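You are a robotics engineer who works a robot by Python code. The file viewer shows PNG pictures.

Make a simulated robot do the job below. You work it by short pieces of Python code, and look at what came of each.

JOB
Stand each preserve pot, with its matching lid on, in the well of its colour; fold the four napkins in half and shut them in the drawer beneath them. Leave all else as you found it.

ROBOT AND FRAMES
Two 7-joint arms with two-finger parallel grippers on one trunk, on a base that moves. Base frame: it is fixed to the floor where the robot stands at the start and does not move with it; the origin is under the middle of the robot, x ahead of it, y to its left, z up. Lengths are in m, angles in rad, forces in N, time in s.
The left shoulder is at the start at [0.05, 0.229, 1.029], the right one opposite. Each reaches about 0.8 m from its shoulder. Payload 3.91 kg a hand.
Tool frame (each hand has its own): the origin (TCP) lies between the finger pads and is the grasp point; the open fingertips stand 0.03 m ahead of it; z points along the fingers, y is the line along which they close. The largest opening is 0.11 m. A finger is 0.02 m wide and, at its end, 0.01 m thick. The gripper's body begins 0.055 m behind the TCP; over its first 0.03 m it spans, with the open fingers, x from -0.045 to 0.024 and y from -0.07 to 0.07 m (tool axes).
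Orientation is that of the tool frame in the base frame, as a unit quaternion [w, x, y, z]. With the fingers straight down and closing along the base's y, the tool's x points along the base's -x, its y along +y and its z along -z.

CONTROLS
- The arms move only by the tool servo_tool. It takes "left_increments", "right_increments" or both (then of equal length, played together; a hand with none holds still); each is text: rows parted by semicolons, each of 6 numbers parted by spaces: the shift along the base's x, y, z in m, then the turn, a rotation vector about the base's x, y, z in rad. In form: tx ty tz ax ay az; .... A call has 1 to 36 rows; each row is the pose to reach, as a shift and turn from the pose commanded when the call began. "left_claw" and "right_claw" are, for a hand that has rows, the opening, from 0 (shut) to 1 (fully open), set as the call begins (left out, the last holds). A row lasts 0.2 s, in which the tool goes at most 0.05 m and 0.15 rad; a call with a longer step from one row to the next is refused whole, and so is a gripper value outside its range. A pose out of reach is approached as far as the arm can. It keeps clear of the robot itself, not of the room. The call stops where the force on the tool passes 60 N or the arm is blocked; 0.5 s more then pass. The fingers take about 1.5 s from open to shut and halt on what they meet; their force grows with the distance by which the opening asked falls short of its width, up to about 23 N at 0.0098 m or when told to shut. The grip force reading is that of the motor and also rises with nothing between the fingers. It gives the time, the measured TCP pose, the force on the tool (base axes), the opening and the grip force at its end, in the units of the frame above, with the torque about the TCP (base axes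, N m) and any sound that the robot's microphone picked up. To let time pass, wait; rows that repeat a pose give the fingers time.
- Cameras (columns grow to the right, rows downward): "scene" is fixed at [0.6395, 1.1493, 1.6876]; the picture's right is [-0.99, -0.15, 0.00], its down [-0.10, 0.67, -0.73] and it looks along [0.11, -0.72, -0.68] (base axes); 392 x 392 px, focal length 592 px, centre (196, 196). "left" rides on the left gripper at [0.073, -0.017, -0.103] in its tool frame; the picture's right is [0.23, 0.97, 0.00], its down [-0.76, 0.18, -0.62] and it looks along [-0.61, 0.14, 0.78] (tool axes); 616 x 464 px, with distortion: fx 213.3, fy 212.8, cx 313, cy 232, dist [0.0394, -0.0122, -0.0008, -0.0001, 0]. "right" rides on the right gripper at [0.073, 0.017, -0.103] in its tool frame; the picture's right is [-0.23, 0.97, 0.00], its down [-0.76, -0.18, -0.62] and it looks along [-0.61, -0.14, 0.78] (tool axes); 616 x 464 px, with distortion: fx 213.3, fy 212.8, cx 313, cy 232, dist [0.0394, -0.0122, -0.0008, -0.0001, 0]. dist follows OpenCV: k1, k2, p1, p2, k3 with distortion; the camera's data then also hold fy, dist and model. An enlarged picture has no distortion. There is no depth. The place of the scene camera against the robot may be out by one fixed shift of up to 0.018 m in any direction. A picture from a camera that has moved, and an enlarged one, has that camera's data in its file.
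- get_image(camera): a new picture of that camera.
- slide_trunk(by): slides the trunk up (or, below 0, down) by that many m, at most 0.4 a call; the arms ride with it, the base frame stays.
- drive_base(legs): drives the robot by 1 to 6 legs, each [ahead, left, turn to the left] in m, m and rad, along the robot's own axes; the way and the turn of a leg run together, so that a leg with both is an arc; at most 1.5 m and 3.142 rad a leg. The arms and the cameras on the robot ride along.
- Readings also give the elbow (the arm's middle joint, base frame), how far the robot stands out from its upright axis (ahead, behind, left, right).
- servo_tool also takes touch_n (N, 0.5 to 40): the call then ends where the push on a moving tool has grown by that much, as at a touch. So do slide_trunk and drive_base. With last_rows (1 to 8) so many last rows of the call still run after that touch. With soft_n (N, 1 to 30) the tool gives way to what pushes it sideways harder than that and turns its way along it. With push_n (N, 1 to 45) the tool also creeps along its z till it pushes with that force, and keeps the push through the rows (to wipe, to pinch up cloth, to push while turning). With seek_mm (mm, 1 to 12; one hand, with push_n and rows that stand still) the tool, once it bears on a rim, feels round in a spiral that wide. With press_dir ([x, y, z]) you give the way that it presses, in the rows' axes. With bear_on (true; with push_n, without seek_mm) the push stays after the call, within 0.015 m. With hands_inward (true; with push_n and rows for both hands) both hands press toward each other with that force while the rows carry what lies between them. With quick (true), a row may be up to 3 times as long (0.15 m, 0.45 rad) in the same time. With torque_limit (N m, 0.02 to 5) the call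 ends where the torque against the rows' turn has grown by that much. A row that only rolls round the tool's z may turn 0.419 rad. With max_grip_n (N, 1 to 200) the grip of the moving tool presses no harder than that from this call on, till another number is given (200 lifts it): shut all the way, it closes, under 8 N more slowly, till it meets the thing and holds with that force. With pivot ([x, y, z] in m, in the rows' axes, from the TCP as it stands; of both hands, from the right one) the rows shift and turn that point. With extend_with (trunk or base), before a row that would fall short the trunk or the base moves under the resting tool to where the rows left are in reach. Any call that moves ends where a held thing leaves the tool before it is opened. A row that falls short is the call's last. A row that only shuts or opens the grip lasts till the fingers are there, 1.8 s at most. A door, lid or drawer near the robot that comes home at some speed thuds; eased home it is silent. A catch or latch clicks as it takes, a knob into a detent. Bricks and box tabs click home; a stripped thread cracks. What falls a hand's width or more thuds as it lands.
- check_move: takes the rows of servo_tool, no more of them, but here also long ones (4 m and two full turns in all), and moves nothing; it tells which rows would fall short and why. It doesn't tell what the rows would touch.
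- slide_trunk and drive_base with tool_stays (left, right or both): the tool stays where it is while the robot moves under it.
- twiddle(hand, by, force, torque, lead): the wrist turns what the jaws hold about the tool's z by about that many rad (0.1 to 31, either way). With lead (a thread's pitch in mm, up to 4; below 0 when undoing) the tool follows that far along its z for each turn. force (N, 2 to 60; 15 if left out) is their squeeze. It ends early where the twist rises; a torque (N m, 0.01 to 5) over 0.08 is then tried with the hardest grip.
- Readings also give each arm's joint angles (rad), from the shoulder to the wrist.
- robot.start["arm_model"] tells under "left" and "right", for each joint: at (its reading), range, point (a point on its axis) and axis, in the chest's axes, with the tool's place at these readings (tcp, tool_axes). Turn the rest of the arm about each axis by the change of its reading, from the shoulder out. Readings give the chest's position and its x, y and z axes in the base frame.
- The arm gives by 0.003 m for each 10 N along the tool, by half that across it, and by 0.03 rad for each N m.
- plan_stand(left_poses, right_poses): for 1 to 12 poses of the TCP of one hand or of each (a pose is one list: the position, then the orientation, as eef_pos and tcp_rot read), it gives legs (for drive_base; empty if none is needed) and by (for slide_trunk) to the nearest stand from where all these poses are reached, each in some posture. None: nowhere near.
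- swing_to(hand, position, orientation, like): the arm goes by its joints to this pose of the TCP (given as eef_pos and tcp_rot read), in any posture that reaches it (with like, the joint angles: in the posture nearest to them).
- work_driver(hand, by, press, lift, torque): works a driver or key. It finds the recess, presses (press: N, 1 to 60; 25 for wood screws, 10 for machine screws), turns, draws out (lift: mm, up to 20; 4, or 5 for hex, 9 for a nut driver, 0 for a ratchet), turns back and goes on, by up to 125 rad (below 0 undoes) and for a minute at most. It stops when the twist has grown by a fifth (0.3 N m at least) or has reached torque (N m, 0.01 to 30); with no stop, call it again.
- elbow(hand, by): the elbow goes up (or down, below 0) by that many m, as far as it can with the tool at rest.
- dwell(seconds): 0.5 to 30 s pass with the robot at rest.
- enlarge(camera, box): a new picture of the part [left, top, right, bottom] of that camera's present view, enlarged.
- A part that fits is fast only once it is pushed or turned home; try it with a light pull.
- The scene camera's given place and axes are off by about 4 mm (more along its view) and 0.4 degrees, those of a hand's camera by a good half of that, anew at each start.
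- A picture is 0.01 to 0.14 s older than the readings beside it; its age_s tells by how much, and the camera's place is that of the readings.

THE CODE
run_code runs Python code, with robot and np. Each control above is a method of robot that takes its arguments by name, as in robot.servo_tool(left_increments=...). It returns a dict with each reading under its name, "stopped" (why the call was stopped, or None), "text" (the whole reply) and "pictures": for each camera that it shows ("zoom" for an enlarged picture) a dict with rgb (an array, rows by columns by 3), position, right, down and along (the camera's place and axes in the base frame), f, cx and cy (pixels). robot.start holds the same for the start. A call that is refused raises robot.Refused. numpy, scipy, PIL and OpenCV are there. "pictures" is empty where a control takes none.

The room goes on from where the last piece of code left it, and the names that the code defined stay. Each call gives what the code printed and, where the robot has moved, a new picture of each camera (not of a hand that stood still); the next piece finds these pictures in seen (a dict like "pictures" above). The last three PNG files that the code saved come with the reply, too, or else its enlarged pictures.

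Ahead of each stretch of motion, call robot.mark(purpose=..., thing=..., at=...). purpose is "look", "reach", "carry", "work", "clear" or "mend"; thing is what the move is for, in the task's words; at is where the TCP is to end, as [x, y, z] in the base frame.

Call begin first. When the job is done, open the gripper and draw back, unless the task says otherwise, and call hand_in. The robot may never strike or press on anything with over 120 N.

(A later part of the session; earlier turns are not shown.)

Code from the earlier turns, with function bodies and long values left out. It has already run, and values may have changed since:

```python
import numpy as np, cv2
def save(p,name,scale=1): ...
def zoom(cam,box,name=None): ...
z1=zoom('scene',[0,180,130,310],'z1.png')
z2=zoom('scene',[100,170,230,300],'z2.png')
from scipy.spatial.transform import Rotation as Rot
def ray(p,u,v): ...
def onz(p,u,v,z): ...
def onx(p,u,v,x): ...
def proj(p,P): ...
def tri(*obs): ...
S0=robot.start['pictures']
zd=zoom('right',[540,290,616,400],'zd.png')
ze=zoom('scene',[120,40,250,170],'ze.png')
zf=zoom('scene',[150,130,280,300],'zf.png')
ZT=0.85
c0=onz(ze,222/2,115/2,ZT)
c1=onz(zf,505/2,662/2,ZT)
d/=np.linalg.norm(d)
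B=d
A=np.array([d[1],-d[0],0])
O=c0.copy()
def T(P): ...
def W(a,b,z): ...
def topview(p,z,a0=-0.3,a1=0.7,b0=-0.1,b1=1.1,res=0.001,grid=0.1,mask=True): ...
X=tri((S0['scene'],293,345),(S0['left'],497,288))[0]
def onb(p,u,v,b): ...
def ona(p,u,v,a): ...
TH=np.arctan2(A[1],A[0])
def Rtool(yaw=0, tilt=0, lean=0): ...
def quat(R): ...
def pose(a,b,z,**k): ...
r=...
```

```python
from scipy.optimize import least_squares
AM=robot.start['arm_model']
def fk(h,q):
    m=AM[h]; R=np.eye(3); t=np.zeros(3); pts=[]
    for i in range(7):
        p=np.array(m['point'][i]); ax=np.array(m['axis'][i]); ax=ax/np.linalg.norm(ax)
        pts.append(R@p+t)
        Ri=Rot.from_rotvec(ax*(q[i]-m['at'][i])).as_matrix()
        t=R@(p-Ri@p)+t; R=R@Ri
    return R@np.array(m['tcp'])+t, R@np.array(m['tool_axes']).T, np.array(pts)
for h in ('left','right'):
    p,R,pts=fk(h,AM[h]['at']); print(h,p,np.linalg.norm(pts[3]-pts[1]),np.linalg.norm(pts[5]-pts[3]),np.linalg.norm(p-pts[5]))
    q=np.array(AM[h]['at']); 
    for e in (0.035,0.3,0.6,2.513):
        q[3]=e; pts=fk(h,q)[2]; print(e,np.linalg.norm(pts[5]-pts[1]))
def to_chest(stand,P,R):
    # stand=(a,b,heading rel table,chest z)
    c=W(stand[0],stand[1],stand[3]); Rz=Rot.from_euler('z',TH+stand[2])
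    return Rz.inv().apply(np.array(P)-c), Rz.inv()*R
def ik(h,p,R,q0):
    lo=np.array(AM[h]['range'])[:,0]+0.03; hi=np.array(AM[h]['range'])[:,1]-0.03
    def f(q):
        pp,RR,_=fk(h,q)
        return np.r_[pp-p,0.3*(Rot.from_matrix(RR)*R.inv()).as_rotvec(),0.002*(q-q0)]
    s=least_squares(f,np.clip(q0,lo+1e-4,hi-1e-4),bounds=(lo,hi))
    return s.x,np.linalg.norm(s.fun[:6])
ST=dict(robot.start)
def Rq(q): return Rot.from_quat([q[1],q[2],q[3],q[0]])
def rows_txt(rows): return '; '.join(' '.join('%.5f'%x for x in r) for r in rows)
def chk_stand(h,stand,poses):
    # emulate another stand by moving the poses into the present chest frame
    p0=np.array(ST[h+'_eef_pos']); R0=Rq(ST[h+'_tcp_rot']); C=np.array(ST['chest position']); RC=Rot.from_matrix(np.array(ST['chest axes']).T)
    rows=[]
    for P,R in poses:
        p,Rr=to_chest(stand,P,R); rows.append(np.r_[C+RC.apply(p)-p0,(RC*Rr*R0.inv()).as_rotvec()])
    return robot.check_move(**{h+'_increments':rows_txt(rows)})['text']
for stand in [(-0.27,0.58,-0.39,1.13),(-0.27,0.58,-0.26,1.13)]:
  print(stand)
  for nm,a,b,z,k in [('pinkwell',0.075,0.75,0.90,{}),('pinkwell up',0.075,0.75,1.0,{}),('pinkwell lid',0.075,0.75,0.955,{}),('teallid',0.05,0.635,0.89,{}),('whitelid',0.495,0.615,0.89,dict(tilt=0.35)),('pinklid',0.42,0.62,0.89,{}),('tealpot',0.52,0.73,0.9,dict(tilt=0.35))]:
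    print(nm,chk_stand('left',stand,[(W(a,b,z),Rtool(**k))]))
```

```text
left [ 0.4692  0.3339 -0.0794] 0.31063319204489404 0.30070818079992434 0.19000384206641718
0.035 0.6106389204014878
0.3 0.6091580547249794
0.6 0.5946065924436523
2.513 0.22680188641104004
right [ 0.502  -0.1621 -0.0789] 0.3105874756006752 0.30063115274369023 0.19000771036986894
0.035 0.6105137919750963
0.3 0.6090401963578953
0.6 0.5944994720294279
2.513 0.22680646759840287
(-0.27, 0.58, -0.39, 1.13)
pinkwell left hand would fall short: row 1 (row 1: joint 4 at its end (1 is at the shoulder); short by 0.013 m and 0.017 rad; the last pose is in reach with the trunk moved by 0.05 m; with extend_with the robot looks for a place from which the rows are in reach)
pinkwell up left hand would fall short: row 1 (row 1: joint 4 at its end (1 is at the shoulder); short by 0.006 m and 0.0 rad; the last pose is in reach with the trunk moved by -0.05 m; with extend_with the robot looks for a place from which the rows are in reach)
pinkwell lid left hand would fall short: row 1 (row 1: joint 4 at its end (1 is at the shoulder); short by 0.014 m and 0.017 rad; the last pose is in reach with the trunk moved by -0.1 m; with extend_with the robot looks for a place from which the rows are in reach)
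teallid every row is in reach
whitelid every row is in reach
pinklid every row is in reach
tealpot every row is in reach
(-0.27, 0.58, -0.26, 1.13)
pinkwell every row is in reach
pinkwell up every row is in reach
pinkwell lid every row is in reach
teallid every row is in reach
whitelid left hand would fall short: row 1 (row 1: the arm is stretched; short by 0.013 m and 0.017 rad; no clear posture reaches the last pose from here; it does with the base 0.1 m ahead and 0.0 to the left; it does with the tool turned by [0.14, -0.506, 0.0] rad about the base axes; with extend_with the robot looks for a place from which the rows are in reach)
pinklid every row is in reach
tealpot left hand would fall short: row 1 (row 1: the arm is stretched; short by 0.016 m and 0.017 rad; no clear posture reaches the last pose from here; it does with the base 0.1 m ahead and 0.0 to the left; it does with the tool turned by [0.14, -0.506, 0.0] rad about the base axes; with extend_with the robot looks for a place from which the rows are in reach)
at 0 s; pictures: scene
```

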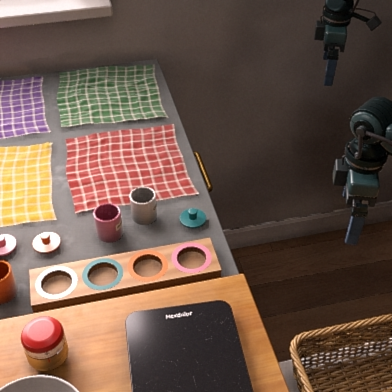

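```python
def upd(r):
    global ST
    for k,v in r.items():
        if k not in('pictures',): ST[k]=v
    return r
def base_T():
    x,y,h=ST['robot x, y, heading']; return T([x,y,0])[:2],h-TH
def status():
    print('t',ST['t'],'stopped',ST['stopped'],'base',base_T(),'chest z',ST['chest position'][2],'out',ST['stands out'])
    for h in('left','right'):
        print(' ',h,'tcp',T(ST[h+'_eef_pos']),'elbow',T(ST[h+'_elbow']),'w',ST[h+'_gripper_width'],'g',ST[h+'_grip_force'],'F',ST[h+'_contact_force'],'q',ST[h+'_joint angles'])
def leg_to(a,b,hrel):
    x,y,h=ST['robot x, y, heading']; d=W(a,b,0)[:2]-[x,y]; th=TH+hrel-h
    c,s=np.cos(-h-th/2),np.sin(-h-th/2); v=np.array([c*d[0]-s*d[1],s*d[0]+c*d[1]])
    if abs(th)>1e-4: v*= (th/2)/np.sin(th/2)
    return [float(v[0]),float(v[1]),float(th)]
L=leg_to(-0.275,0.58,-0.3); print(L)
robot.mark(purpose='reach',thing='preserve pots',at=[float(x) for x in W(0.27,0.76,1.07)])
r=upd(robot.slide_trunk(by=0.12)); status()
r=upd(robot.drive_base(legs=[L])); print(r['text']); status()
```

```text
[0.4961504810430262, 0.1305310610848854, 0.09255222645251715]
t 2.2 stopped None base (array([-0.7858,  0.6256]), np.float64(-0.39255222645251714)) chest z 1.1492 out [0.55, 0.3, 0.55, 0.45]
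  left tcp [-0.2245  0.7544  1.0688] elbow [-0.4038  0.9923  1.2109] w 0.1102 g 0.1 F [0.0, -0.2, -0.1] q [1.95, 1.038, -1.737, 1.639, 1.777, -1.714, 0.599]
  right tcp [-0.3825  0.2831  1.0692] elbow [-0.6466  0.1482  1.214 ] w 0.1102 g 0.0 F [0.4, -0.4, 0.5] q [1.817, 0.599, -1.581, 1.51, -1.367, 1.716, -2.218]
t: 5.3
left_eef_pos: [0.9401, 0.5182, 1.0699]
left_tcp_rot: [0.002, -0.039, 0.999, -0.003]
left_contact_force: [-0.1, -0.2, -0.1]
left_ft_torque: [0.02, -0.01, 0.0]
left_gripper_width: 0.1102
left_grip_force: 0.1
left_joint angles: [1.951, 1.038, -1.737, 1.639, 1.777, -1.716, 0.599]
left_elbow: [0.6729, 0.6489, 1.2111]
right_eef_pos: [1.0125, 0.0265, 1.0703]
right_tcp_rot: [-0.004, -0.042, 0.999, 0.0]
right_contact_force: [0.1, -0.4, 0.2]
right_ft_torque: [0.06, 0.02, 0.01]
right_gripper_width: 0.1102
right_grip_force: 0.0
right_joint angles: [1.819, 0.599, -1.581, 1.51, -1.365, 1.716, -2.218]
right_elbow: [0.8389, -0.2132, 1.214]
trunk travel left (down, up): [-0.369, 0.134]
robot x, y, heading: [0.4987, 0.148, 0.082]
stands out: [0.55, 0.3, 0.55, 0.45]
chest position: [0.4993, 0.1475, 1.1492]
chest axes: [[0.9967, 0.0806, 0.0002], [-0.0806, 0.9967, 0.0001], [-0.0002, -0.0001, 1.0]]
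t 5.3 stopped None base (array([-0.2679,  0.5711]), np.float64(-0.3075522264525171)) chest z 1.1492 out [0.55, 0.3, 0.55, 0.45]
  left tcp [0.281  0.746  1.0699] elbow [0.0835 0.9683 1.2111] w 0.1102 g 0.1 F [-0.1, -0.2, -0.1] q [1.951, 1.038, -1.737, 1.639, 1.777, -1.716, 0.599]
  right tcp [0.1613 0.2636 1.0703] elbow [-0.0904  0.1078  1.214 ] w 0.1102 g 0.0 F [0.1, -0.4, 0.2] q [1.819, 0.599, -1.581, 1.51, -1.365, 1.716, -2.218]
at 5 s; pictures: scene, right, left
```

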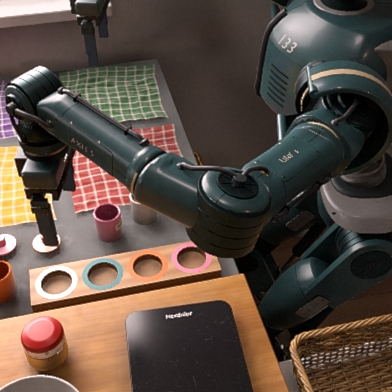

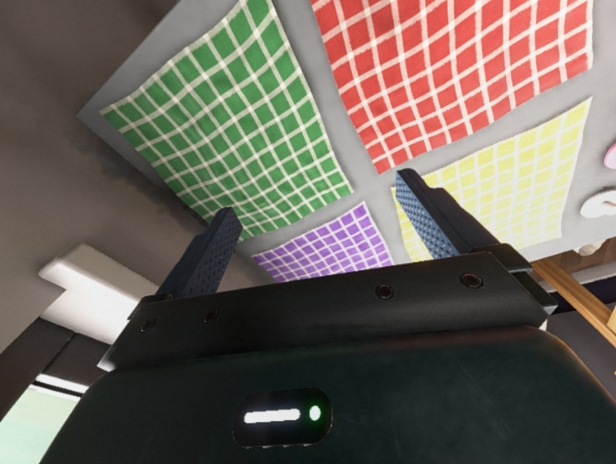

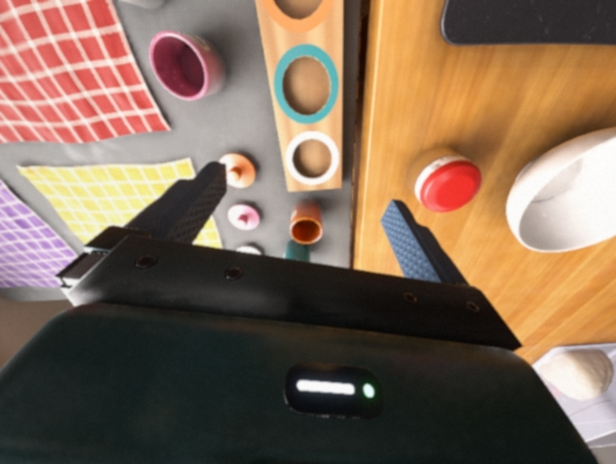

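```python
S1=dict(seen)
l1=zoom('left',[130,0,370,180],'l1.png'); save(l1,'l1.png',2)
l2=zoom('left',[200,125,360,275],'l2.png'); save(l2,'l2.png',2)
save(topview(S1['left'],0.85,a0=0.1,a1=0.65,b0=0.45,b1=0.95,res=0.0005,grid=0.05),'t.png')
print(l1['rgb'].shape,l2['rgb'].shape)
```

```text
(462, 616, 3) (462, 616, 3)
at 5 s; pictures: l1.png, l2.png, t.png
```

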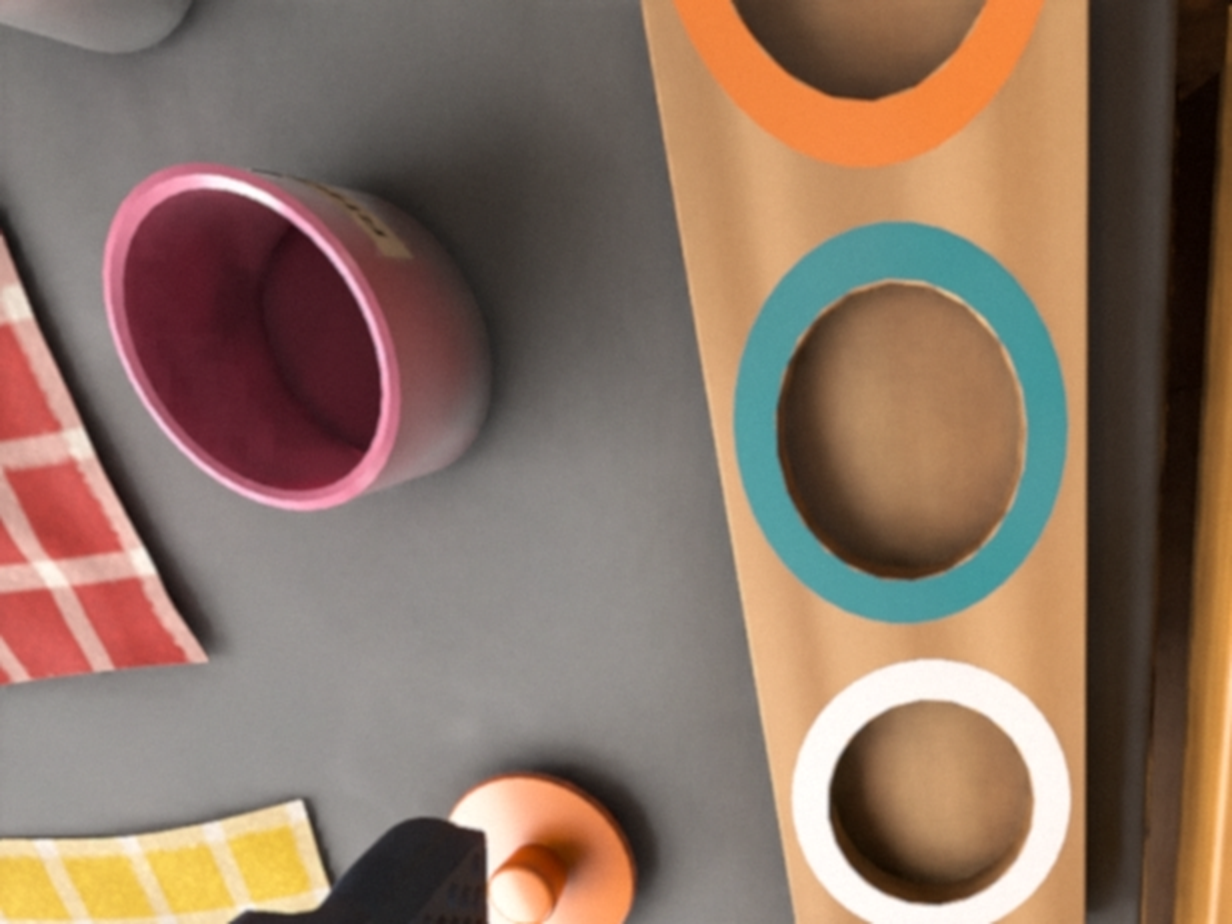

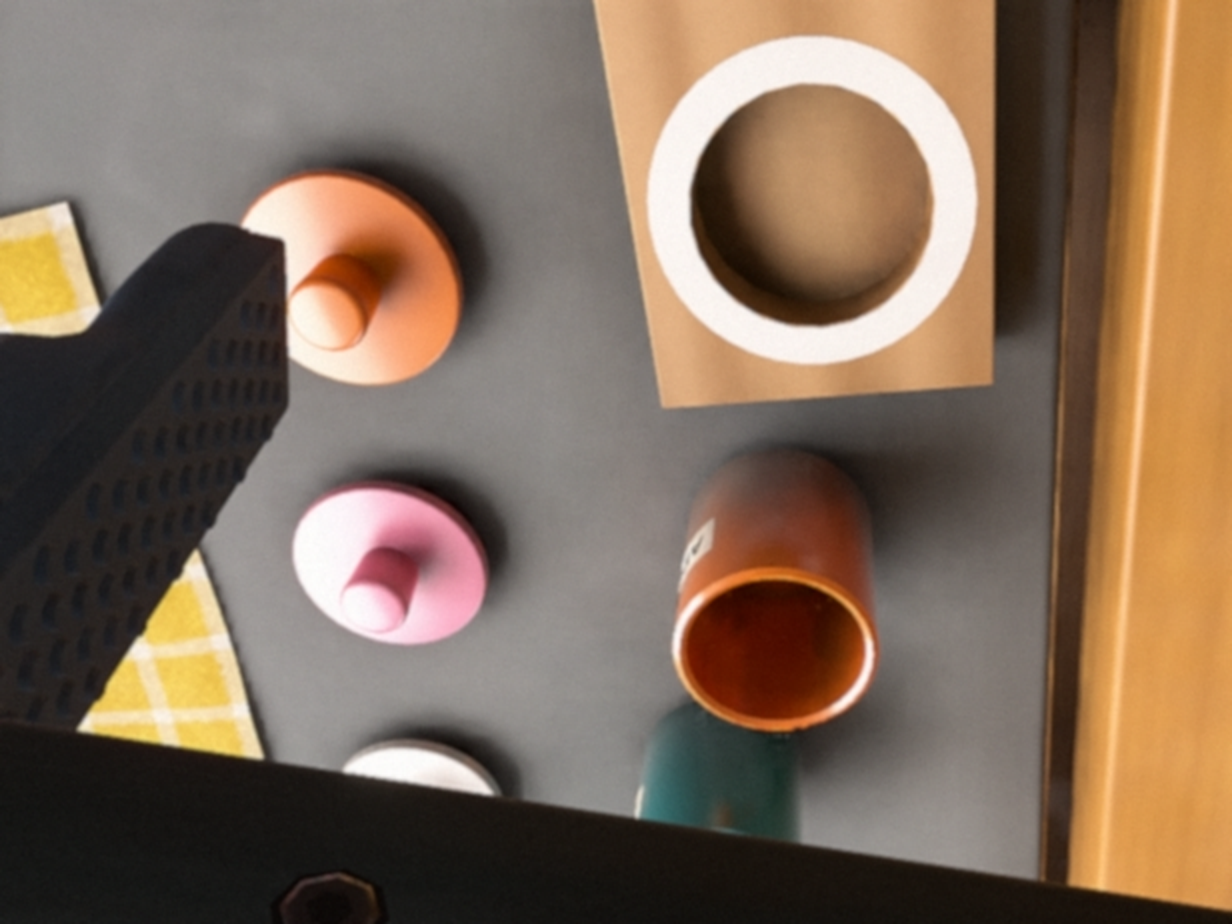

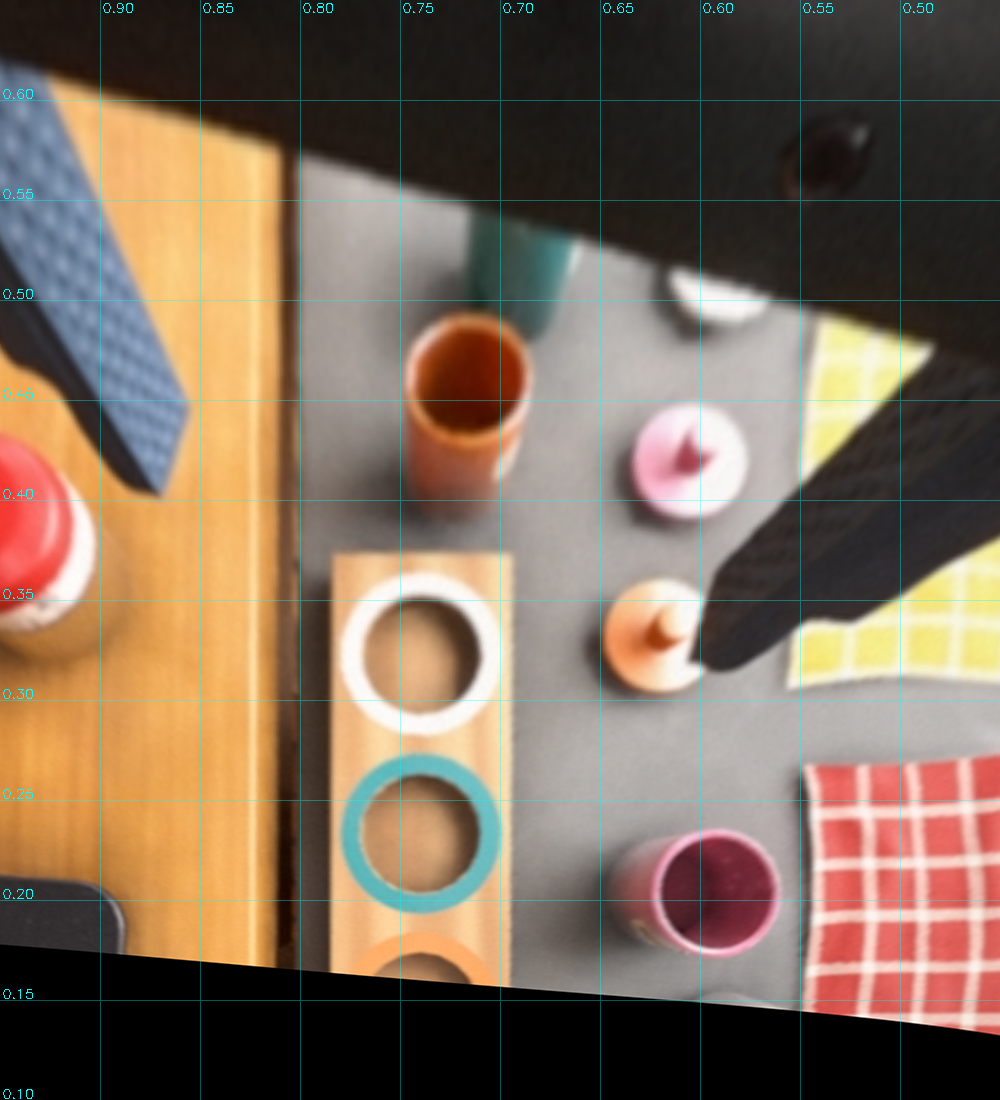

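```python
r1=zoom('right',[536,40,616,120]); save(r1,'r1.png',2)
r2=zoom('right',[340,140,420,220]); save(r2,'r2.png',2)
l3=zoom('left',[0,130,80,210]); save(l3,'l3.png',2)
from scipy.ndimage import map_coordinates, gaussian_filter
def circ(a,b,z,r,n=72,ang=None):
    t=np.linspace(0,2*np.pi,n,endpoint=False) if ang is None else np.radians(np.linspace(ang[0],ang[1],n))
    return O+np.outer(a+r*np.cos(t),A)+np.outer(b+r*np.sin(t),B)+np.array([0,0,z])
def fit_pts(p,uv,z=None,r=None,z0=0.9):
    # circle through picture points, with z or r fixed
    def f(x):
        zz=z if z is not None else x[2]; rr=r if r is not None else x[2]
        P=np.array([T(onz(p,u,v,zz)) for u,v in uv]); return np.hypot(P[:,0]-x[0],P[:,1]-x[1])-rr
    P=np.array([T(onz(p,u,v,z if z is not None else z0)) for u,v in uv])
    s=least_squares(f,[P[:,0].mean(),P[:,1].mean(),0.027 if z is not None else z0],loss='soft_l1',f_scale=0.0004)
    return s.x, float(np.median(np.abs(s.fun)))
def edge_pts(p,a,b,z,r,w=0.002,ang=None,n=60):
    im=gaussian_filter(p['rgb'].astype(float),(1,1,0)); ds=np.linspace(-w,w,41)
    U=np.array([proj(p,circ(a,b,z,r+d,n,ang)) for d in ds])
    prof=np.stack([map_coordinates(im[...,c],[U[...,1],U[...,0]],order=1,mode='nearest') for c in range(3)],-1)
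    g=np.linalg.norm(np.gradient(prof,axis=0),axis=-1); i=g.argmax(0)
    uv=U[i,np.arange(n)]; H,Wd=im.shape[:2]
    ok=(i>0)&(i<40)&(uv[:,0]>2)&(uv[:,0]<Wd-3)&(uv[:,1]>2)&(uv[:,1]<H-3)
    return uv[ok]
def refine(p,uv,z,ang=None,w=0.0012):
    x,_=fit_pts(p,uv,z=z)
    for k in range(2):
        e=edge_pts(p,x[0],x[1],z,x[2],w,ang); x,res=fit_pts(p,e,z=z)
    return x,res,e
h=lambda L:[(u/2,v/2) for u,v in L]
E={}
E['teal_l']=(l1,refine(l1,h([(735,420),(900,222),(1067,420),(903,623)]),0.875)[2])
E['white_l']=(l2,refine(l2,h([(648,200),(812,36),(977,200),(812,364)]),0.875)[2])
E['pink_l']=(l1,refine(l1,h([(103,270),(200,164),(400,400),(305,511),(190,445),(330,225)]),0.915)[2])
E['or_l']=(l2,refine(l2,h([(672,642),(770,567),(879,655),(783,731)]),0.915)[2])
E['teal_s']=(z1,refine(z1,h([(496,575),(625,472),(743,560),(610,663)]),0.875)[2])
E['white_s']=(z1,refine(z1,h([(213,625),(345,519),(467,605),(330,717)]),0.875)[2])
E['pink_s']=(z1,refine(z1,h([(563,200),(648,141),(728,192),(640,254)]),0.915)[2])
for k,(p,e) in E.items():
    print(k,len(e),[fit_pts(p,e,z=z) for z in ((0.87,0.88) if k[0] in 'tw' else (0.91,0.92))])
```

```text
teal_l 60 [(array([0.232 , 0.7409, 0.0376]), 5.89231113965194e-05), (array([0.2312, 0.7413, 0.0364]), 5.697827813402542e-05)]
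white_l 60 [(array([0.3163, 0.7407, 0.038 ]), 7.325817054512282e-05), (array([0.3127, 0.7411, 0.0367]), 7.084602705055218e-05)]
pink_l 53 [(array([0.204 , 0.623 , 0.0258]), 0.0002571980058437319), (array([0.2041, 0.628 , 0.0248]), 0.0002483666005160916)]
or_l 47 [(array([0.4134, 0.7231, 0.026 ]), 0.0002780866604801639), (array([0.4055, 0.7243, 0.025 ]), 0.0002677547013707274)]
teal_s 60 [(array([0.2424, 0.746 , 0.0366]), 0.00011906233322722323), (array([0.2424, 0.7545, 0.0362]), 0.00011762079819191418)]
white_s 60 [(array([0.3236, 0.7453, 0.0366]), 0.00010425944920439481), (array([0.3226, 0.7538, 0.0361]), 0.00010292098417382517)]
pink_s 41 [(array([0.2162, 0.6343, 0.0248]), 0.0002423158328009982), (array([0.2165, 0.6447, 0.0245]), 0.00023888944201351514)]
at 5 s; pictures: r1.png, r2.png, l3.png
```

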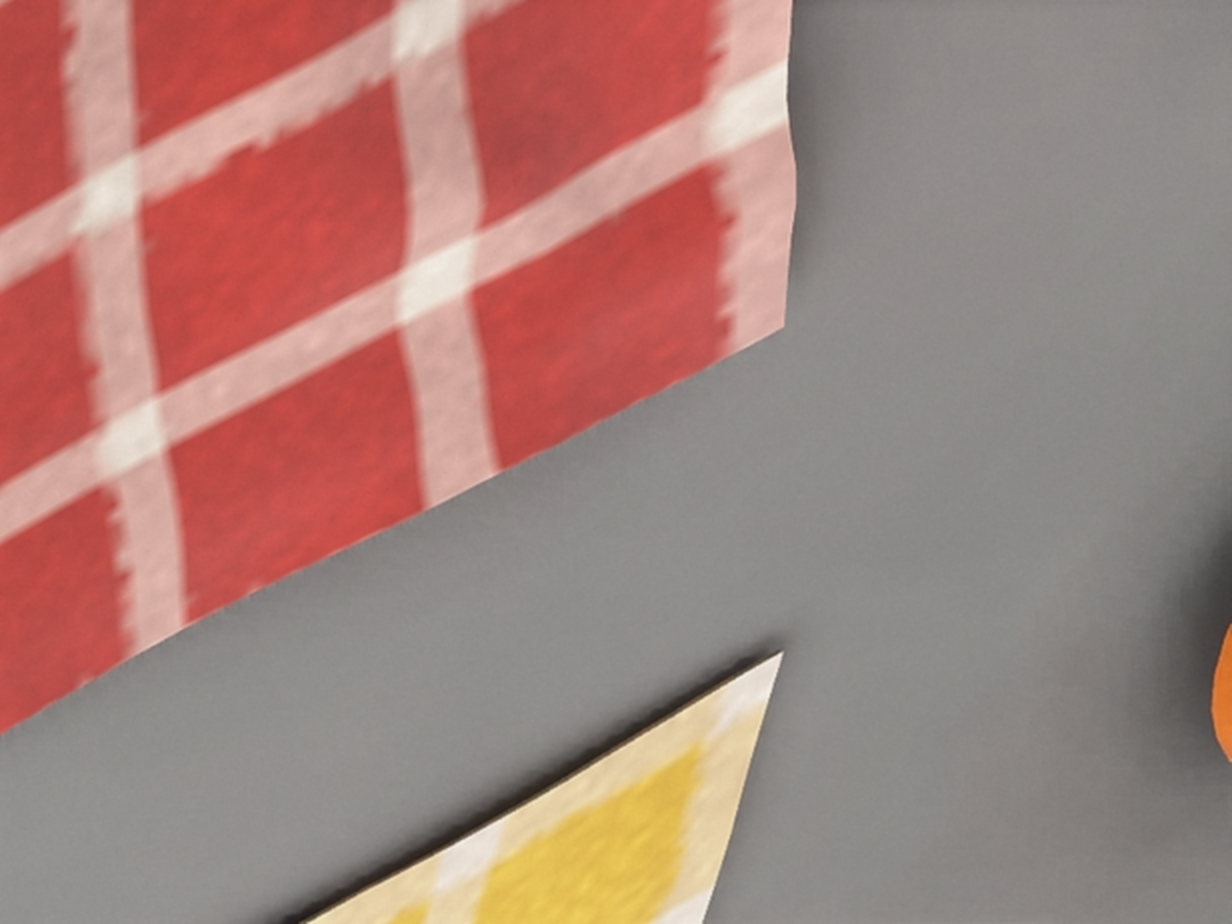

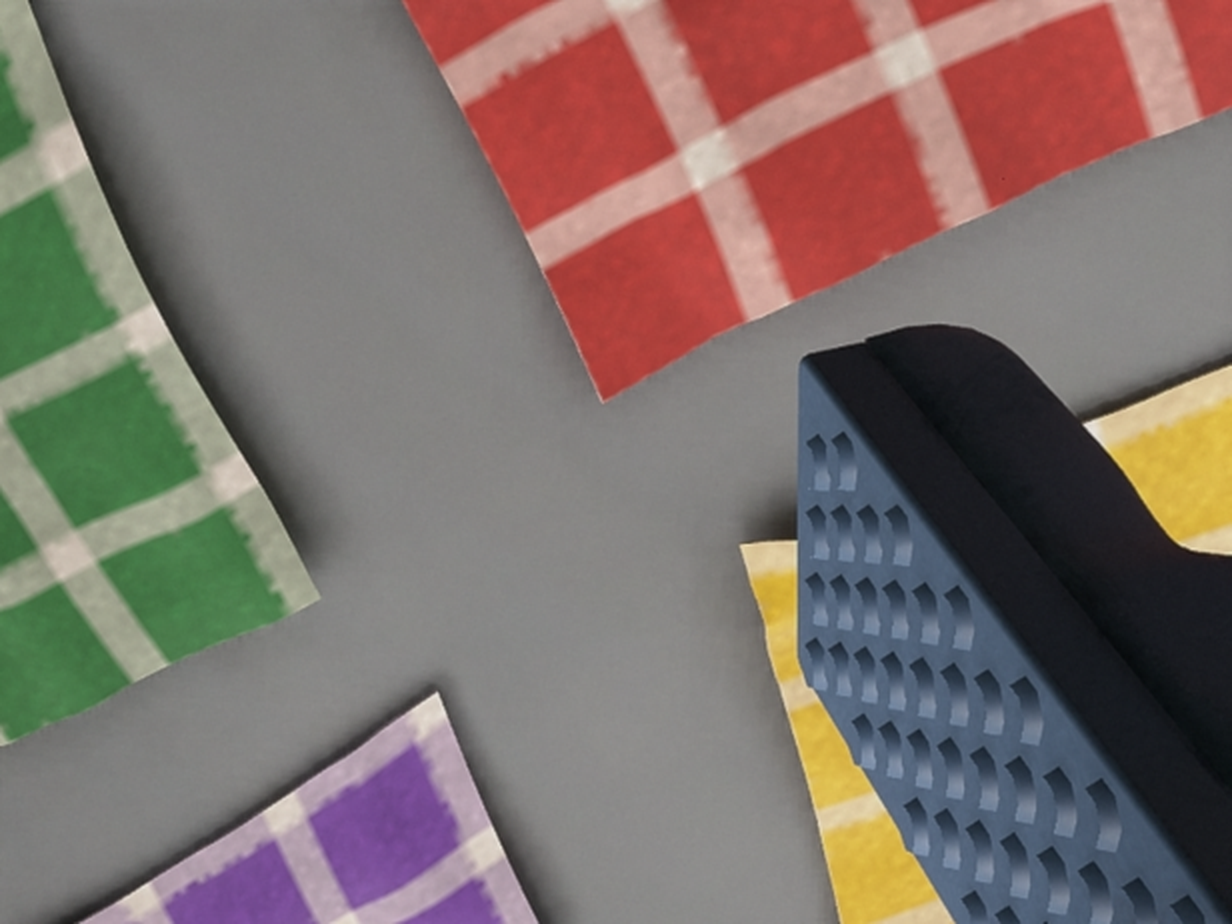

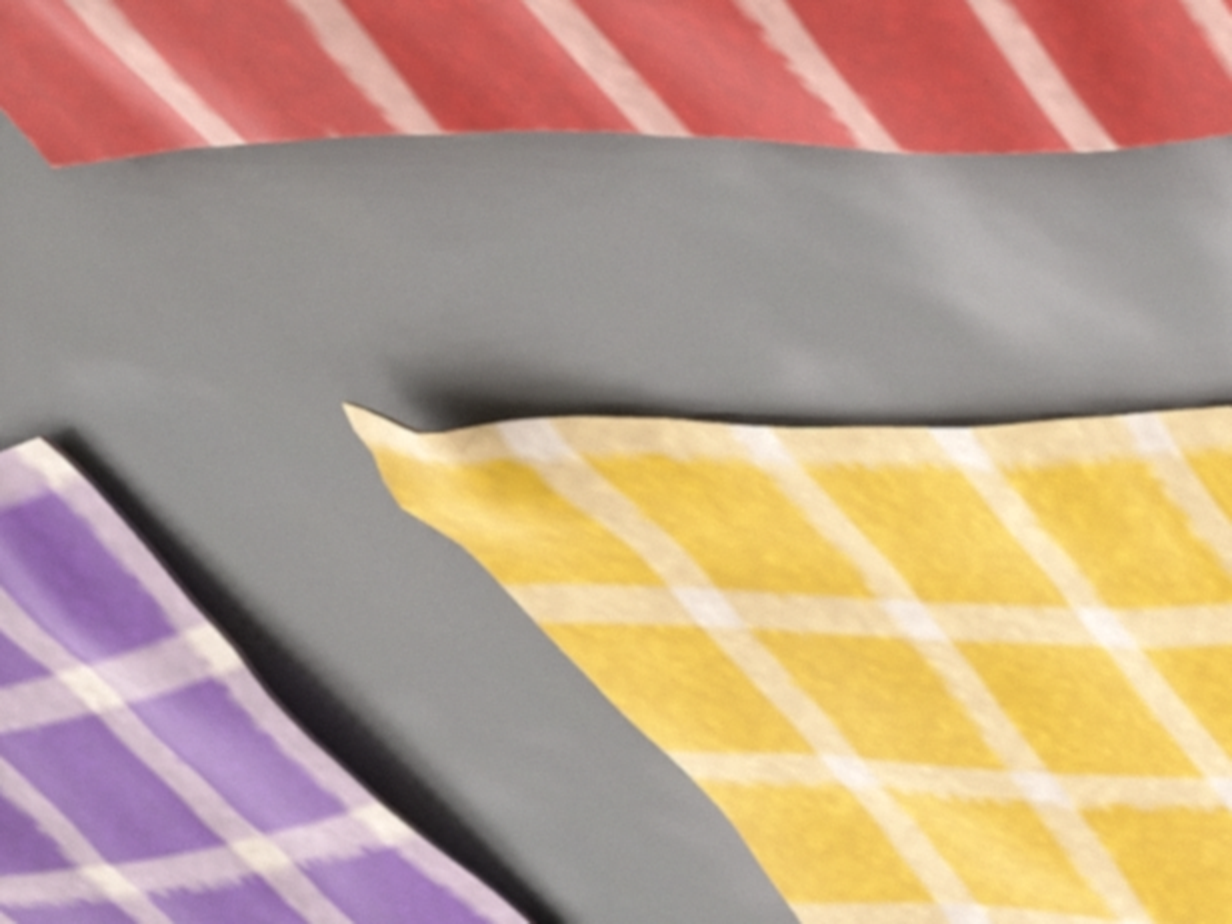

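```python
pairs={'red fl':((l1,207/2,661/2),(r1,785/2,326/2),(z1,455/2,201/2)),
'yel nl':((l1,302/2,800/2),(r1,783/2,652/2),(z1,341/2,241/2)),
'red fr':((l3,52/2,167/2),(r2,603/2,402/2),(S0['scene'],199/3-0.33,416/3-0.33)),
'yel nr':((l3,343/2,403/2),(r2,741/2,545/2),(S0['scene'],158/3-0.33,428/3-0.33)),
'pur nl':((l3,40/2,437/2),(r2,438/2,691/2),(S0['scene'],152/3-0.33,395/3-0.33))}
for k,v in pairs.items():
    X,res=tri(v[0],v[1]); print(k,T(X),res,'scene at that z',T(onz(v[2][0],v[2][1],v[2][2],X[2]))-T(X))
E['pinkw_s']=(z2,refine(z2,h([(432,530),(550,438),(672,525),(555,621)]),0.875)[2])
E['orw_s']=(z2,refine(z2,h([(166,580),(290,484),(410,570),(290,672)]),0.875)[2])
E['wpot_s']=(z2,refine(z2,h([(178,160),(260,100),(339,152),(255,208)]),0.915)[2])
E['tlid_s']=(z2,refine(z2,h([(481,286),(560,345),(641,286),(520,238),(605,240)]),0.862,ang=(-60,240))[2])
E['olid_s']=(z1,refine(z1,h([(196,385),(275,437),(367,365),(315,315),(225,330)]),0.862,ang=(-60,240))[2])
for k,z in (('pinkw_s',0.88),('orw_s',0.88),('teal_s',0.88),('white_s',0.88),('wpot_s',0.92),('pink_s',0.92),('tlid_s',0.865),('olid_s',0.865)):
    print(k,fit_pts(*E[k],z=z))
print('olid_l',fit_pts(l2,h([(245,225),(330,174),(420,215),(460,300),(375,384),(300,365)]),z=0.865))
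print('plid_l',fit_pts(l2,h([(293,555),(375,486),(487,575),(405,644),(330,618)]),z=0.865))
print('pink pot base',fit_pts(l1,h([(400,207),(470,290),(492,370),(480,430),(445,468)]),z=0.853))
print('pink pot base s',fit_pts(z1,h([(585,345),(620,370),(660,376),(710,360),(742,320)]),z=0.853))
```

```text
red fl [0.2621 0.5625 0.8712] [0.0019, 0.0019] scene at that z [0.0128 0.0193 0.    ]
yel nl [0.2988 0.5695 0.8683] [0.0021, 0.0021] scene at that z [0.0137 0.019  0.    ]
red fr [0.2603 0.3176 0.874 ] [0.0026, 0.0026] scene at that z [0.0127 0.0192 0.    ]
yel nr [0.2887 0.3264 0.8745] [0.0028, 0.0028] scene at that z [0.0151 0.0186 0.    ]
pur nl [0.2899 0.2832 0.8733] [0.003, 0.003] scene at that z [0.0158 0.0175 0.    ]
pinkw_s (array([0.082 , 0.7546, 0.036 ]), 0.00010056675532567338)
orw_s (array([0.1622, 0.7547, 0.0362]), 0.0002157604839204512)
teal_s (array([0.2424, 0.7545, 0.0362]), 0.00011762079819191418)
white_s (array([0.3226, 0.7538, 0.0361]), 0.00010292098417382517)
wpot_s (array([0.1443, 0.6138, 0.0251]), 0.0001625408131590185)
pink_s (array([0.2165, 0.6447, 0.0245]), 0.00023888944201351514)
tlid_s (array([0.0525, 0.6415, 0.0259]), 0.00013318976403703213)
olid_s (array([0.3357, 0.6388, 0.0257]), 0.00012792394682037238)
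olid_l (array([0.3271, 0.6268, 0.0267]), 0.00020890119865045985)
plid_l (array([0.4105, 0.6128, 0.0272]), 0.00010661136865541126)
pink pot base (array([0.2046, 0.6216, 0.0266]), 4.51762141146575e-05)
pink pot base s (array([0.216 , 0.6314, 0.0263]), 8.049684974625188e-05)
at 5 s; pictures: none, as the robot has not moved
```

```python
from scipy.spatial.transform import Slerp
def cur(h): return np.array(ST[h+'_eef_pos']),Rq(ST[h+'_tcp_rot'])
def dense(p0,R0,wps,blend=0.03):
    # wps: list of (P,R or None); corners rounded; returns dense positions and rotations
    P=[np.array(p0,float)]; Rs=[R0]
    for w in wps:
        P.append(np.array(w[0],float)); Rs.append(w[1] if len(w)>1 and w[1] is not None else Rs[-1])
    n=len(P)-1; sl=Slerp(np.arange(n+1),Rot.concatenate(Rs))
    X=np.c_[np.array(P),np.arange(n+1)]; pts=[X[0]]
    for i in range(1,n):
        l0=np.linalg.norm(P[i]-P[i-1]); l1_=np.linalg.norm(P[i+1]-P[i])
        f0=min(0.5,blend/max(l0,1e-9)); f1=min(0.5,blend/max(l1_,1e-9))
        s=X[i]+(X[i-1]-X[i])*f0; e=X[i]+(X[i+1]-X[i])*f1
        pts+=list(np.linspace(pts[-1],s,60)[1:])
        for t in np.linspace(0,1,40)[1:]: pts.append((1-t)**2*s+2*t*(1-t)*X[i]+t*t*e)
    pts+=list(np.linspace(pts[-1],X[n],60)[1:]); pts=np.array(pts)
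    return pts[:,:3],sl(np.clip(pts[:,3],0,n))
def cost(P,R,v,w):
    dp=np.linalg.norm(np.diff(P,axis=0),axis=1)/v; dr=(R[1:]*R[:-1].inv()).magnitude()/w
    return np.r_[0,np.cumsum(np.maximum(dp,dr)+1e-9)]
def profile(L,ramp=2.0,n=None):
    # fractions of the way at each row, eased at both ends
    if n is None: n=int(np.ceil(L+ramp)) if L>=ramp else max(1,int(np.ceil(2*np.sqrt(L*ramp))))
    t=np.linspace(0,n,n*40+1); vel=np.minimum(1,np.minimum(t,n-t)/ramp); s=np.cumsum(vel); s/=s[-1]
    return s[40::40]
def mkrows(hw,v=0.042,w=0.125,blend=0.03,ramp=2.0):
    D={}
    for h_,wps in hw.items():
        p0,R0=cur(h_); P,R=dense(p0,R0,wps,blend); D[h_]=(p0,R0,P,R,cost(P,R,v,w))
    fr=profile(max(d[4][-1] for d in D.values()),ramp); out={}
    for h_,(p0,R0,P,R,c) in D.items():
        s=np.clip(fr*c[-1],0,c[-1]); Pp=np.stack([np.interp(s,c,P[:,i]) for i in range(3)],1); Rr=Slerp(c,R)(s)
        out[h_]=np.c_[Pp-p0,(Rr*R0.inv()).as_rotvec()]
    return out
def go(left=None,right=None,v=0.042,w=0.125,blend=0.03,ramp=2.0,check=True,dry=False,lc=None,rc=None,hold=0,pre=0,**kw):
    hw={k:x for k,x in(('left',left),('right',right)) if x is not None}
    rows=mkrows(hw,v,w,blend,ramp)
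    args={k+'_increments':rows_txt([np.zeros(6)]*pre+list(r)+[r[-1]]*hold) for k,r in rows.items()}
    if check or dry:
        c=robot.check_move(**args)['text']
        if dry: print(len(next(iter(rows.values()))),c); return rows
        if 'short' in c: raise RuntimeError(c)
    if lc is not None: args['left_claw']=lc
    if rc is not None: args['right_claw']=rc
    r=upd(robot.servo_tool(**args,**kw))
    extra=[l for l in r['text'].split('\n') if not l.startswith(('t:','left_','right_','trunk','robot x','stands','chest'))]
    if extra: print('>>',extra)
    return r
def grip(lc=None,rc=None,**kw):
    a={}
    if lc is not None: a.update(left_increments='0 0 0 0 0 0',left_claw=lc)
    if rc is not None: a.update(right_increments='0 0 0 0 0 0',right_claw=rc)
    r=upd(robot.servo_tool(**a,**kw))
    extra=[l for l in r['text'].split('\n') if not l.startswith(('t:','left_','right_','trunk','robot x','stands','chest'))]
    if extra: print('>>',extra)
    return r
def mark(p,t,P): robot.mark(purpose=p,thing=t,at=[float(x) for x in P])
RD=Rtool()
mark('reach','pink preserve pot',W(0.204,0.63,0.925))
go(left=[(W(0.204,0.63,1.0),RD)],lc=0.72); status()
S2=robot.get_image(camera='left')['pictures']['left']; save(S2,'a.png',2)
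```

```text
>> ["left joints allow a turn about the tool's z of: [4.363, -1.571]"]
t 7.0 stopped None base (array([-0.2675,  0.5711]), np.float64(-0.3075522264525171)) chest z 1.1489 out [0.55, 0.3, 0.51, 0.45]
  left tcp [0.2042 0.6294 0.9992] elbow [0.1197 0.9169 1.205 ] w 0.0789 g 0.1 F [0.0, -0.1, 0.0] q [1.848, 0.845, -1.784, 1.915, 1.738, -1.508, 1.358]
  right tcp [0.162  0.2633 1.0702] elbow [-0.0904  0.1078  1.214 ] w 0.1102 g 0.1 F [0.3, 0.0, 0.2] q [1.819, 0.599, -1.581, 1.51, -1.365, 1.716, -2.218]
at 7 s; pictures: scene, left, a.png
```

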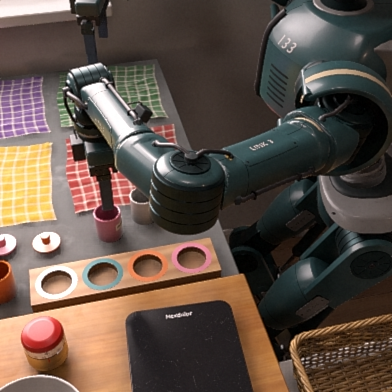

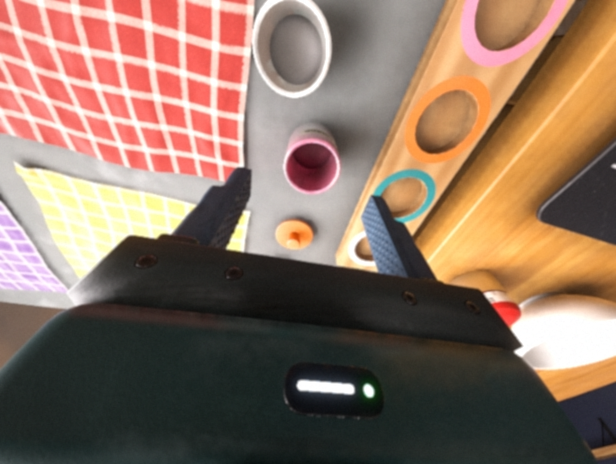

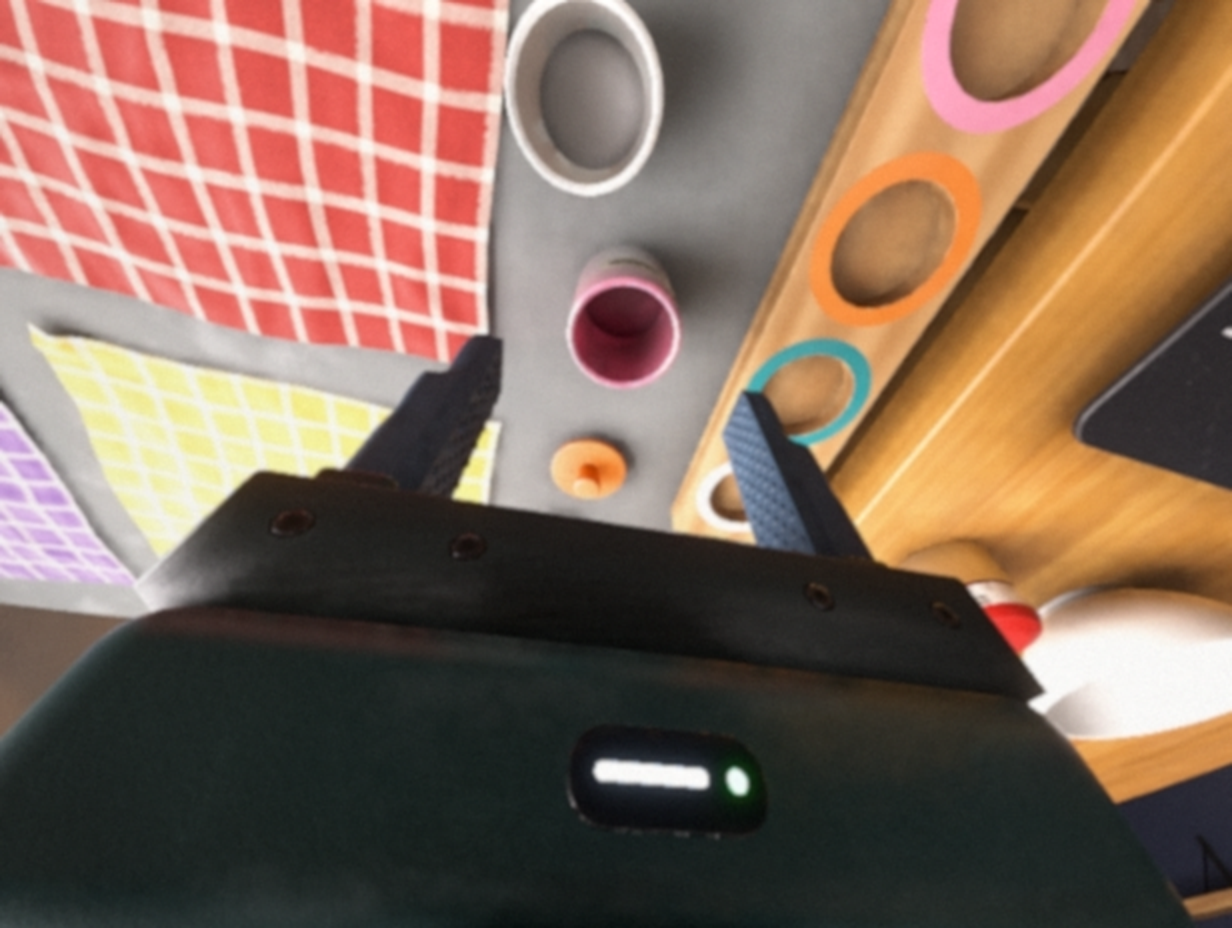

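```python
def zoom_at(cam,P,half):
    p=robot.get_image(camera=cam)['pictures'][cam]; u,v=proj(p,P); H,Wd=p['rgb'].shape[:2]
    hw=half*Wd/H
    box=[int(max(0,u-hw)),int(max(0,v-half)),int(min(Wd,u+hw)),int(min(H,v+half))]
    return robot.enlarge(camera=cam,box=box)['pictures']['zoom']
def draw(p,circs=(),pts=(),scale=2):
    im=cv2.resize(p['rgb'],None,fx=scale,fy=scale,interpolation=cv2.INTER_CUBIC)
    for c in circs:
        for u,v in proj(p,circ(*c,n=36)): cv2.circle(im,(int(round((u+.5)*scale-.5)),int(round((v+.5)*scale-.5))),1,(0,255,0),-1)
    for u,v in pts: cv2.circle(im,(int(round((u+.5)*scale-.5)),int(round((v+.5)*scale-.5))),2,(255,0,255),-1)
    return im
m1=zoom('left',[240,0,390,200]); m2=zoom('left',[370,0,590,230])
save(draw(m1,[(0.204,0.630,0.924,0.0245),(0.132,0.599,0.924,0.0245)]),'m1.png')
save(draw(m2,[(a,0.7415,0.884,0.0361) for a in(0.0705,0.1507,0.2309,0.3113)]),'m2.png')
```

```text
at 7 s; pictures: m1.png, m2.png
```

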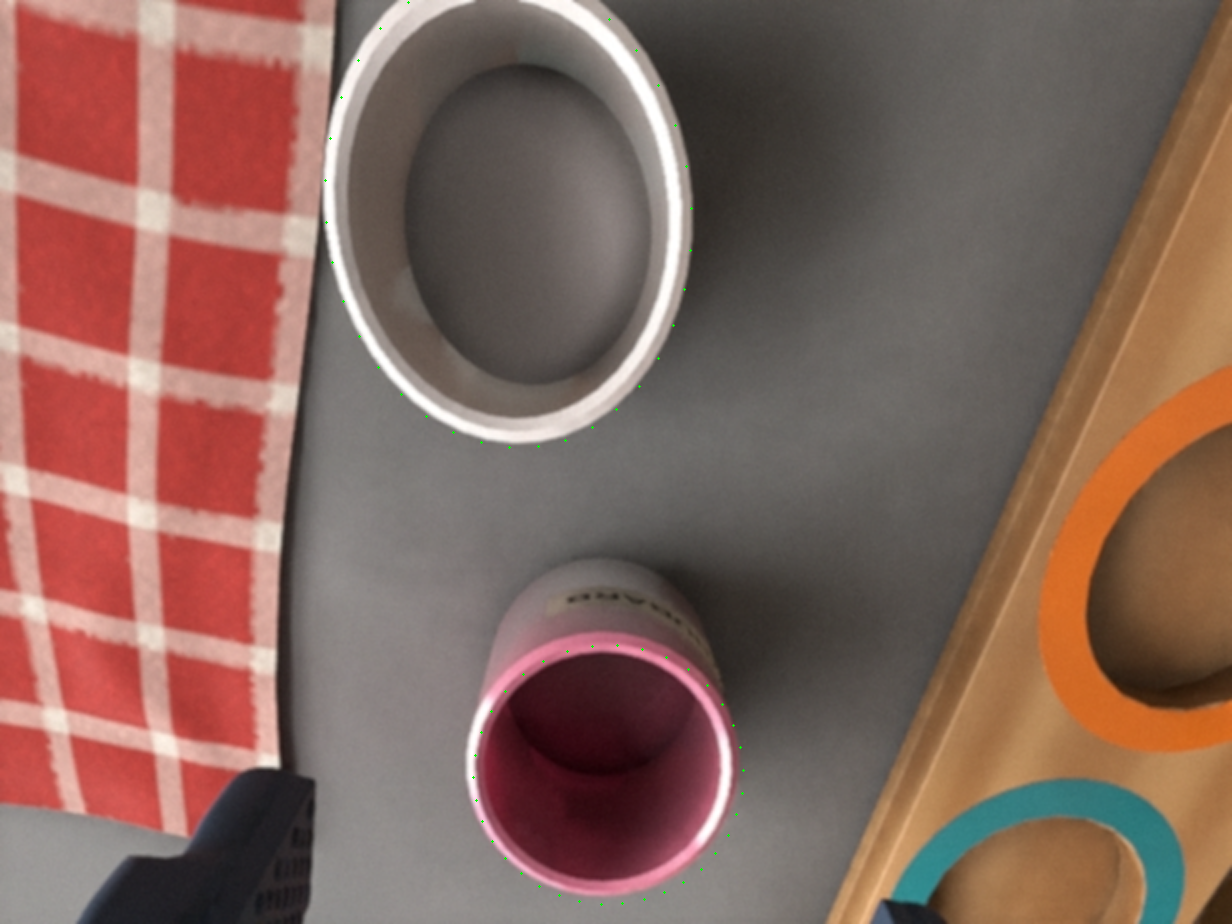

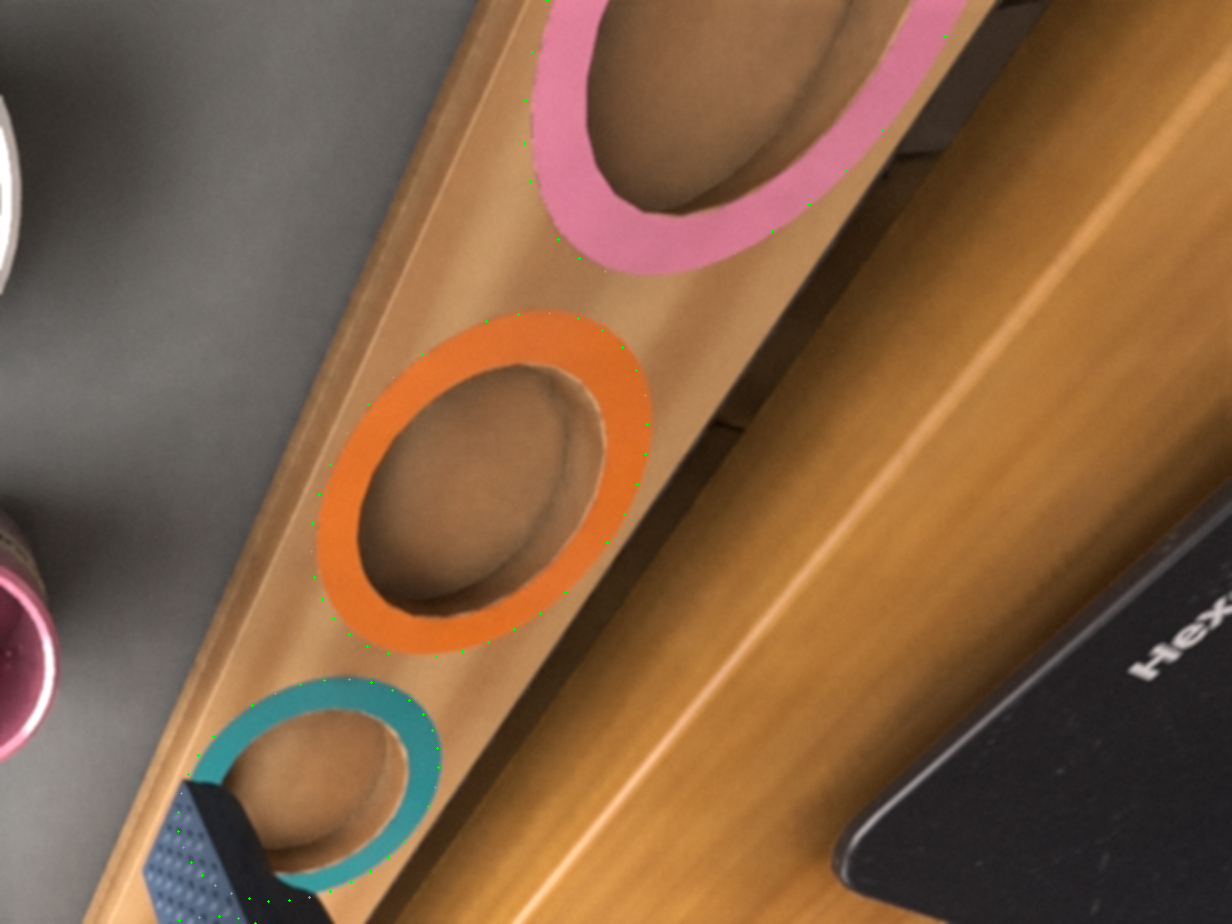

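```python
def joint(obs,x0):
    def f(x):
        out=[]
        for p,uv in obs:
            P=np.array([T(onz(p,u,v,x[2])) for u,v in uv]); out+=list(np.hypot(P[:,0]-x[0],P[:,1]-x[1])-x[3])
        return np.array(out)
    s=least_squares(f,x0,loss='soft_l1',f_scale=0.0004); return s.x,float(np.median(np.abs(s.fun)))
pk1=h([(467,775),(482,700),(530,655),(600,632),(680,660),(722,715),(736,765),(715,835),(665,882),(605,895),(535,878),(485,835)])
pk0=h([(103,270),(130,195),(200,164),(260,178),(330,225),(380,305),(400,400),(380,470),(305,511),(240,490),(190,448),(125,355)])
print('pink',joint([(m1,pk1),(l1,pk0)],[0.2,0.63,0.92,0.025]))
wp=h([(322,190),(335,100),(385,15),(630,20),(680,110),(692,210),(670,330),(600,415),(520,443),(430,415),(360,335)])
for z in(0.92,0.925): print('white',fit_pts(m1,wp,z=z),'pink',fit_pts(m1,pk1,z=z))
e2=edge_pts(m2,0.2309,0.7415,0.884,0.0361,0.002,ang=(60,290))
print('teal well',joint([(m2,e2),E['teal_l']],[0.23,0.74,0.88,0.036]))
for a in (0.0705,0.1507): 
    e=edge_pts(m2,a,0.7415,0.884,0.0361,0.002); print(fit_pts(m2,e,z=0.884),fit_pts(m2,e,r=0.0362))
print('inner',fit_pts(m2,h([(359,530),(400,425),(520,363),(606,440),(560,555),(440,616)]),z=0.884))
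print('well floor',[fit_pts(m2,h([(548,372),(568,440),(555,505),(510,568),(430,603)]),z=z) for z in (0.868,0.872)])
print('pot base',[fit_pts(m1,h([(500,625),(540,575),(600,557),(660,577),(705,630)]),z=z) for z in (0.86,0.865,0.87)])
# fingertips in tool frame
p,R=cur('left')
def intool(P,h_='left'): p,R=cur(h_); return R.inv().apply(np.array(P)-p)
def ontoolz(pic,u,v,z,h_='left'):
    o,d=ray(pic,u,v); p,R=cur(h_); o=R.inv().apply(o-p); d=R.inv().apply(d); return o+d*(z-o[2])/d[2]
print(ontoolz(m1,314/2,779/2,0.03),ontoolz(m2,183/2,779/2,0.03),ontoolz(m2,143/2,870/2,0.03),ST['left_gripper_width']/2)
```

```text
pink (array([0.2042, 0.6286, 0.9208, 0.0249]), 0.00028735127413708275)
white (array([0.1311, 0.5987, 0.0253]), 0.00020629688245539513) pink (array([0.2043, 0.6287, 0.0249]), 0.00021069663878804656)
white (array([0.1311, 0.5991, 0.0246]), 0.00020130385347418706) pink (array([0.2023, 0.6283, 0.0243]), 0.00020534767600832553)
teal well (array([0.2306, 0.7416, 0.884 , 0.036 ]), 0.0002859601533352074)
(array([0.0702, 0.7424, 0.0358]), 6.194910876885368e-05) (array([0.0695, 0.7439, 0.8815]), 6.239188828208869e-05)
(array([0.1499, 0.7423, 0.0358]), 5.301982108522202e-05) (array([0.1501, 0.7438, 0.8814]), 5.4003668300706825e-05)
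inner (array([0.1496, 0.7425, 0.0267]), 0.00021239176264279368)
well floor [(array([0.1508, 0.7435, 0.028 ]), 0.000262188556383422), (array([0.1505, 0.7413, 0.0275]), 0.00026140270360874157)]
pot base [(array([0.2057, 0.629 , 0.0257]), 0.0001319385387098769), (array([0.2041, 0.6286, 0.0252]), 0.00012984317503139664), (array([0.2026, 0.6283, 0.0247]), 0.00012770373242846494)]
[ 0.0104 -0.0429  0.03  ] [0.0109 0.0392 0.03  ] [-0.0085  0.0394  0.03  ] 0.03945
at 7 s; pictures: none, as the robot has not moved
```

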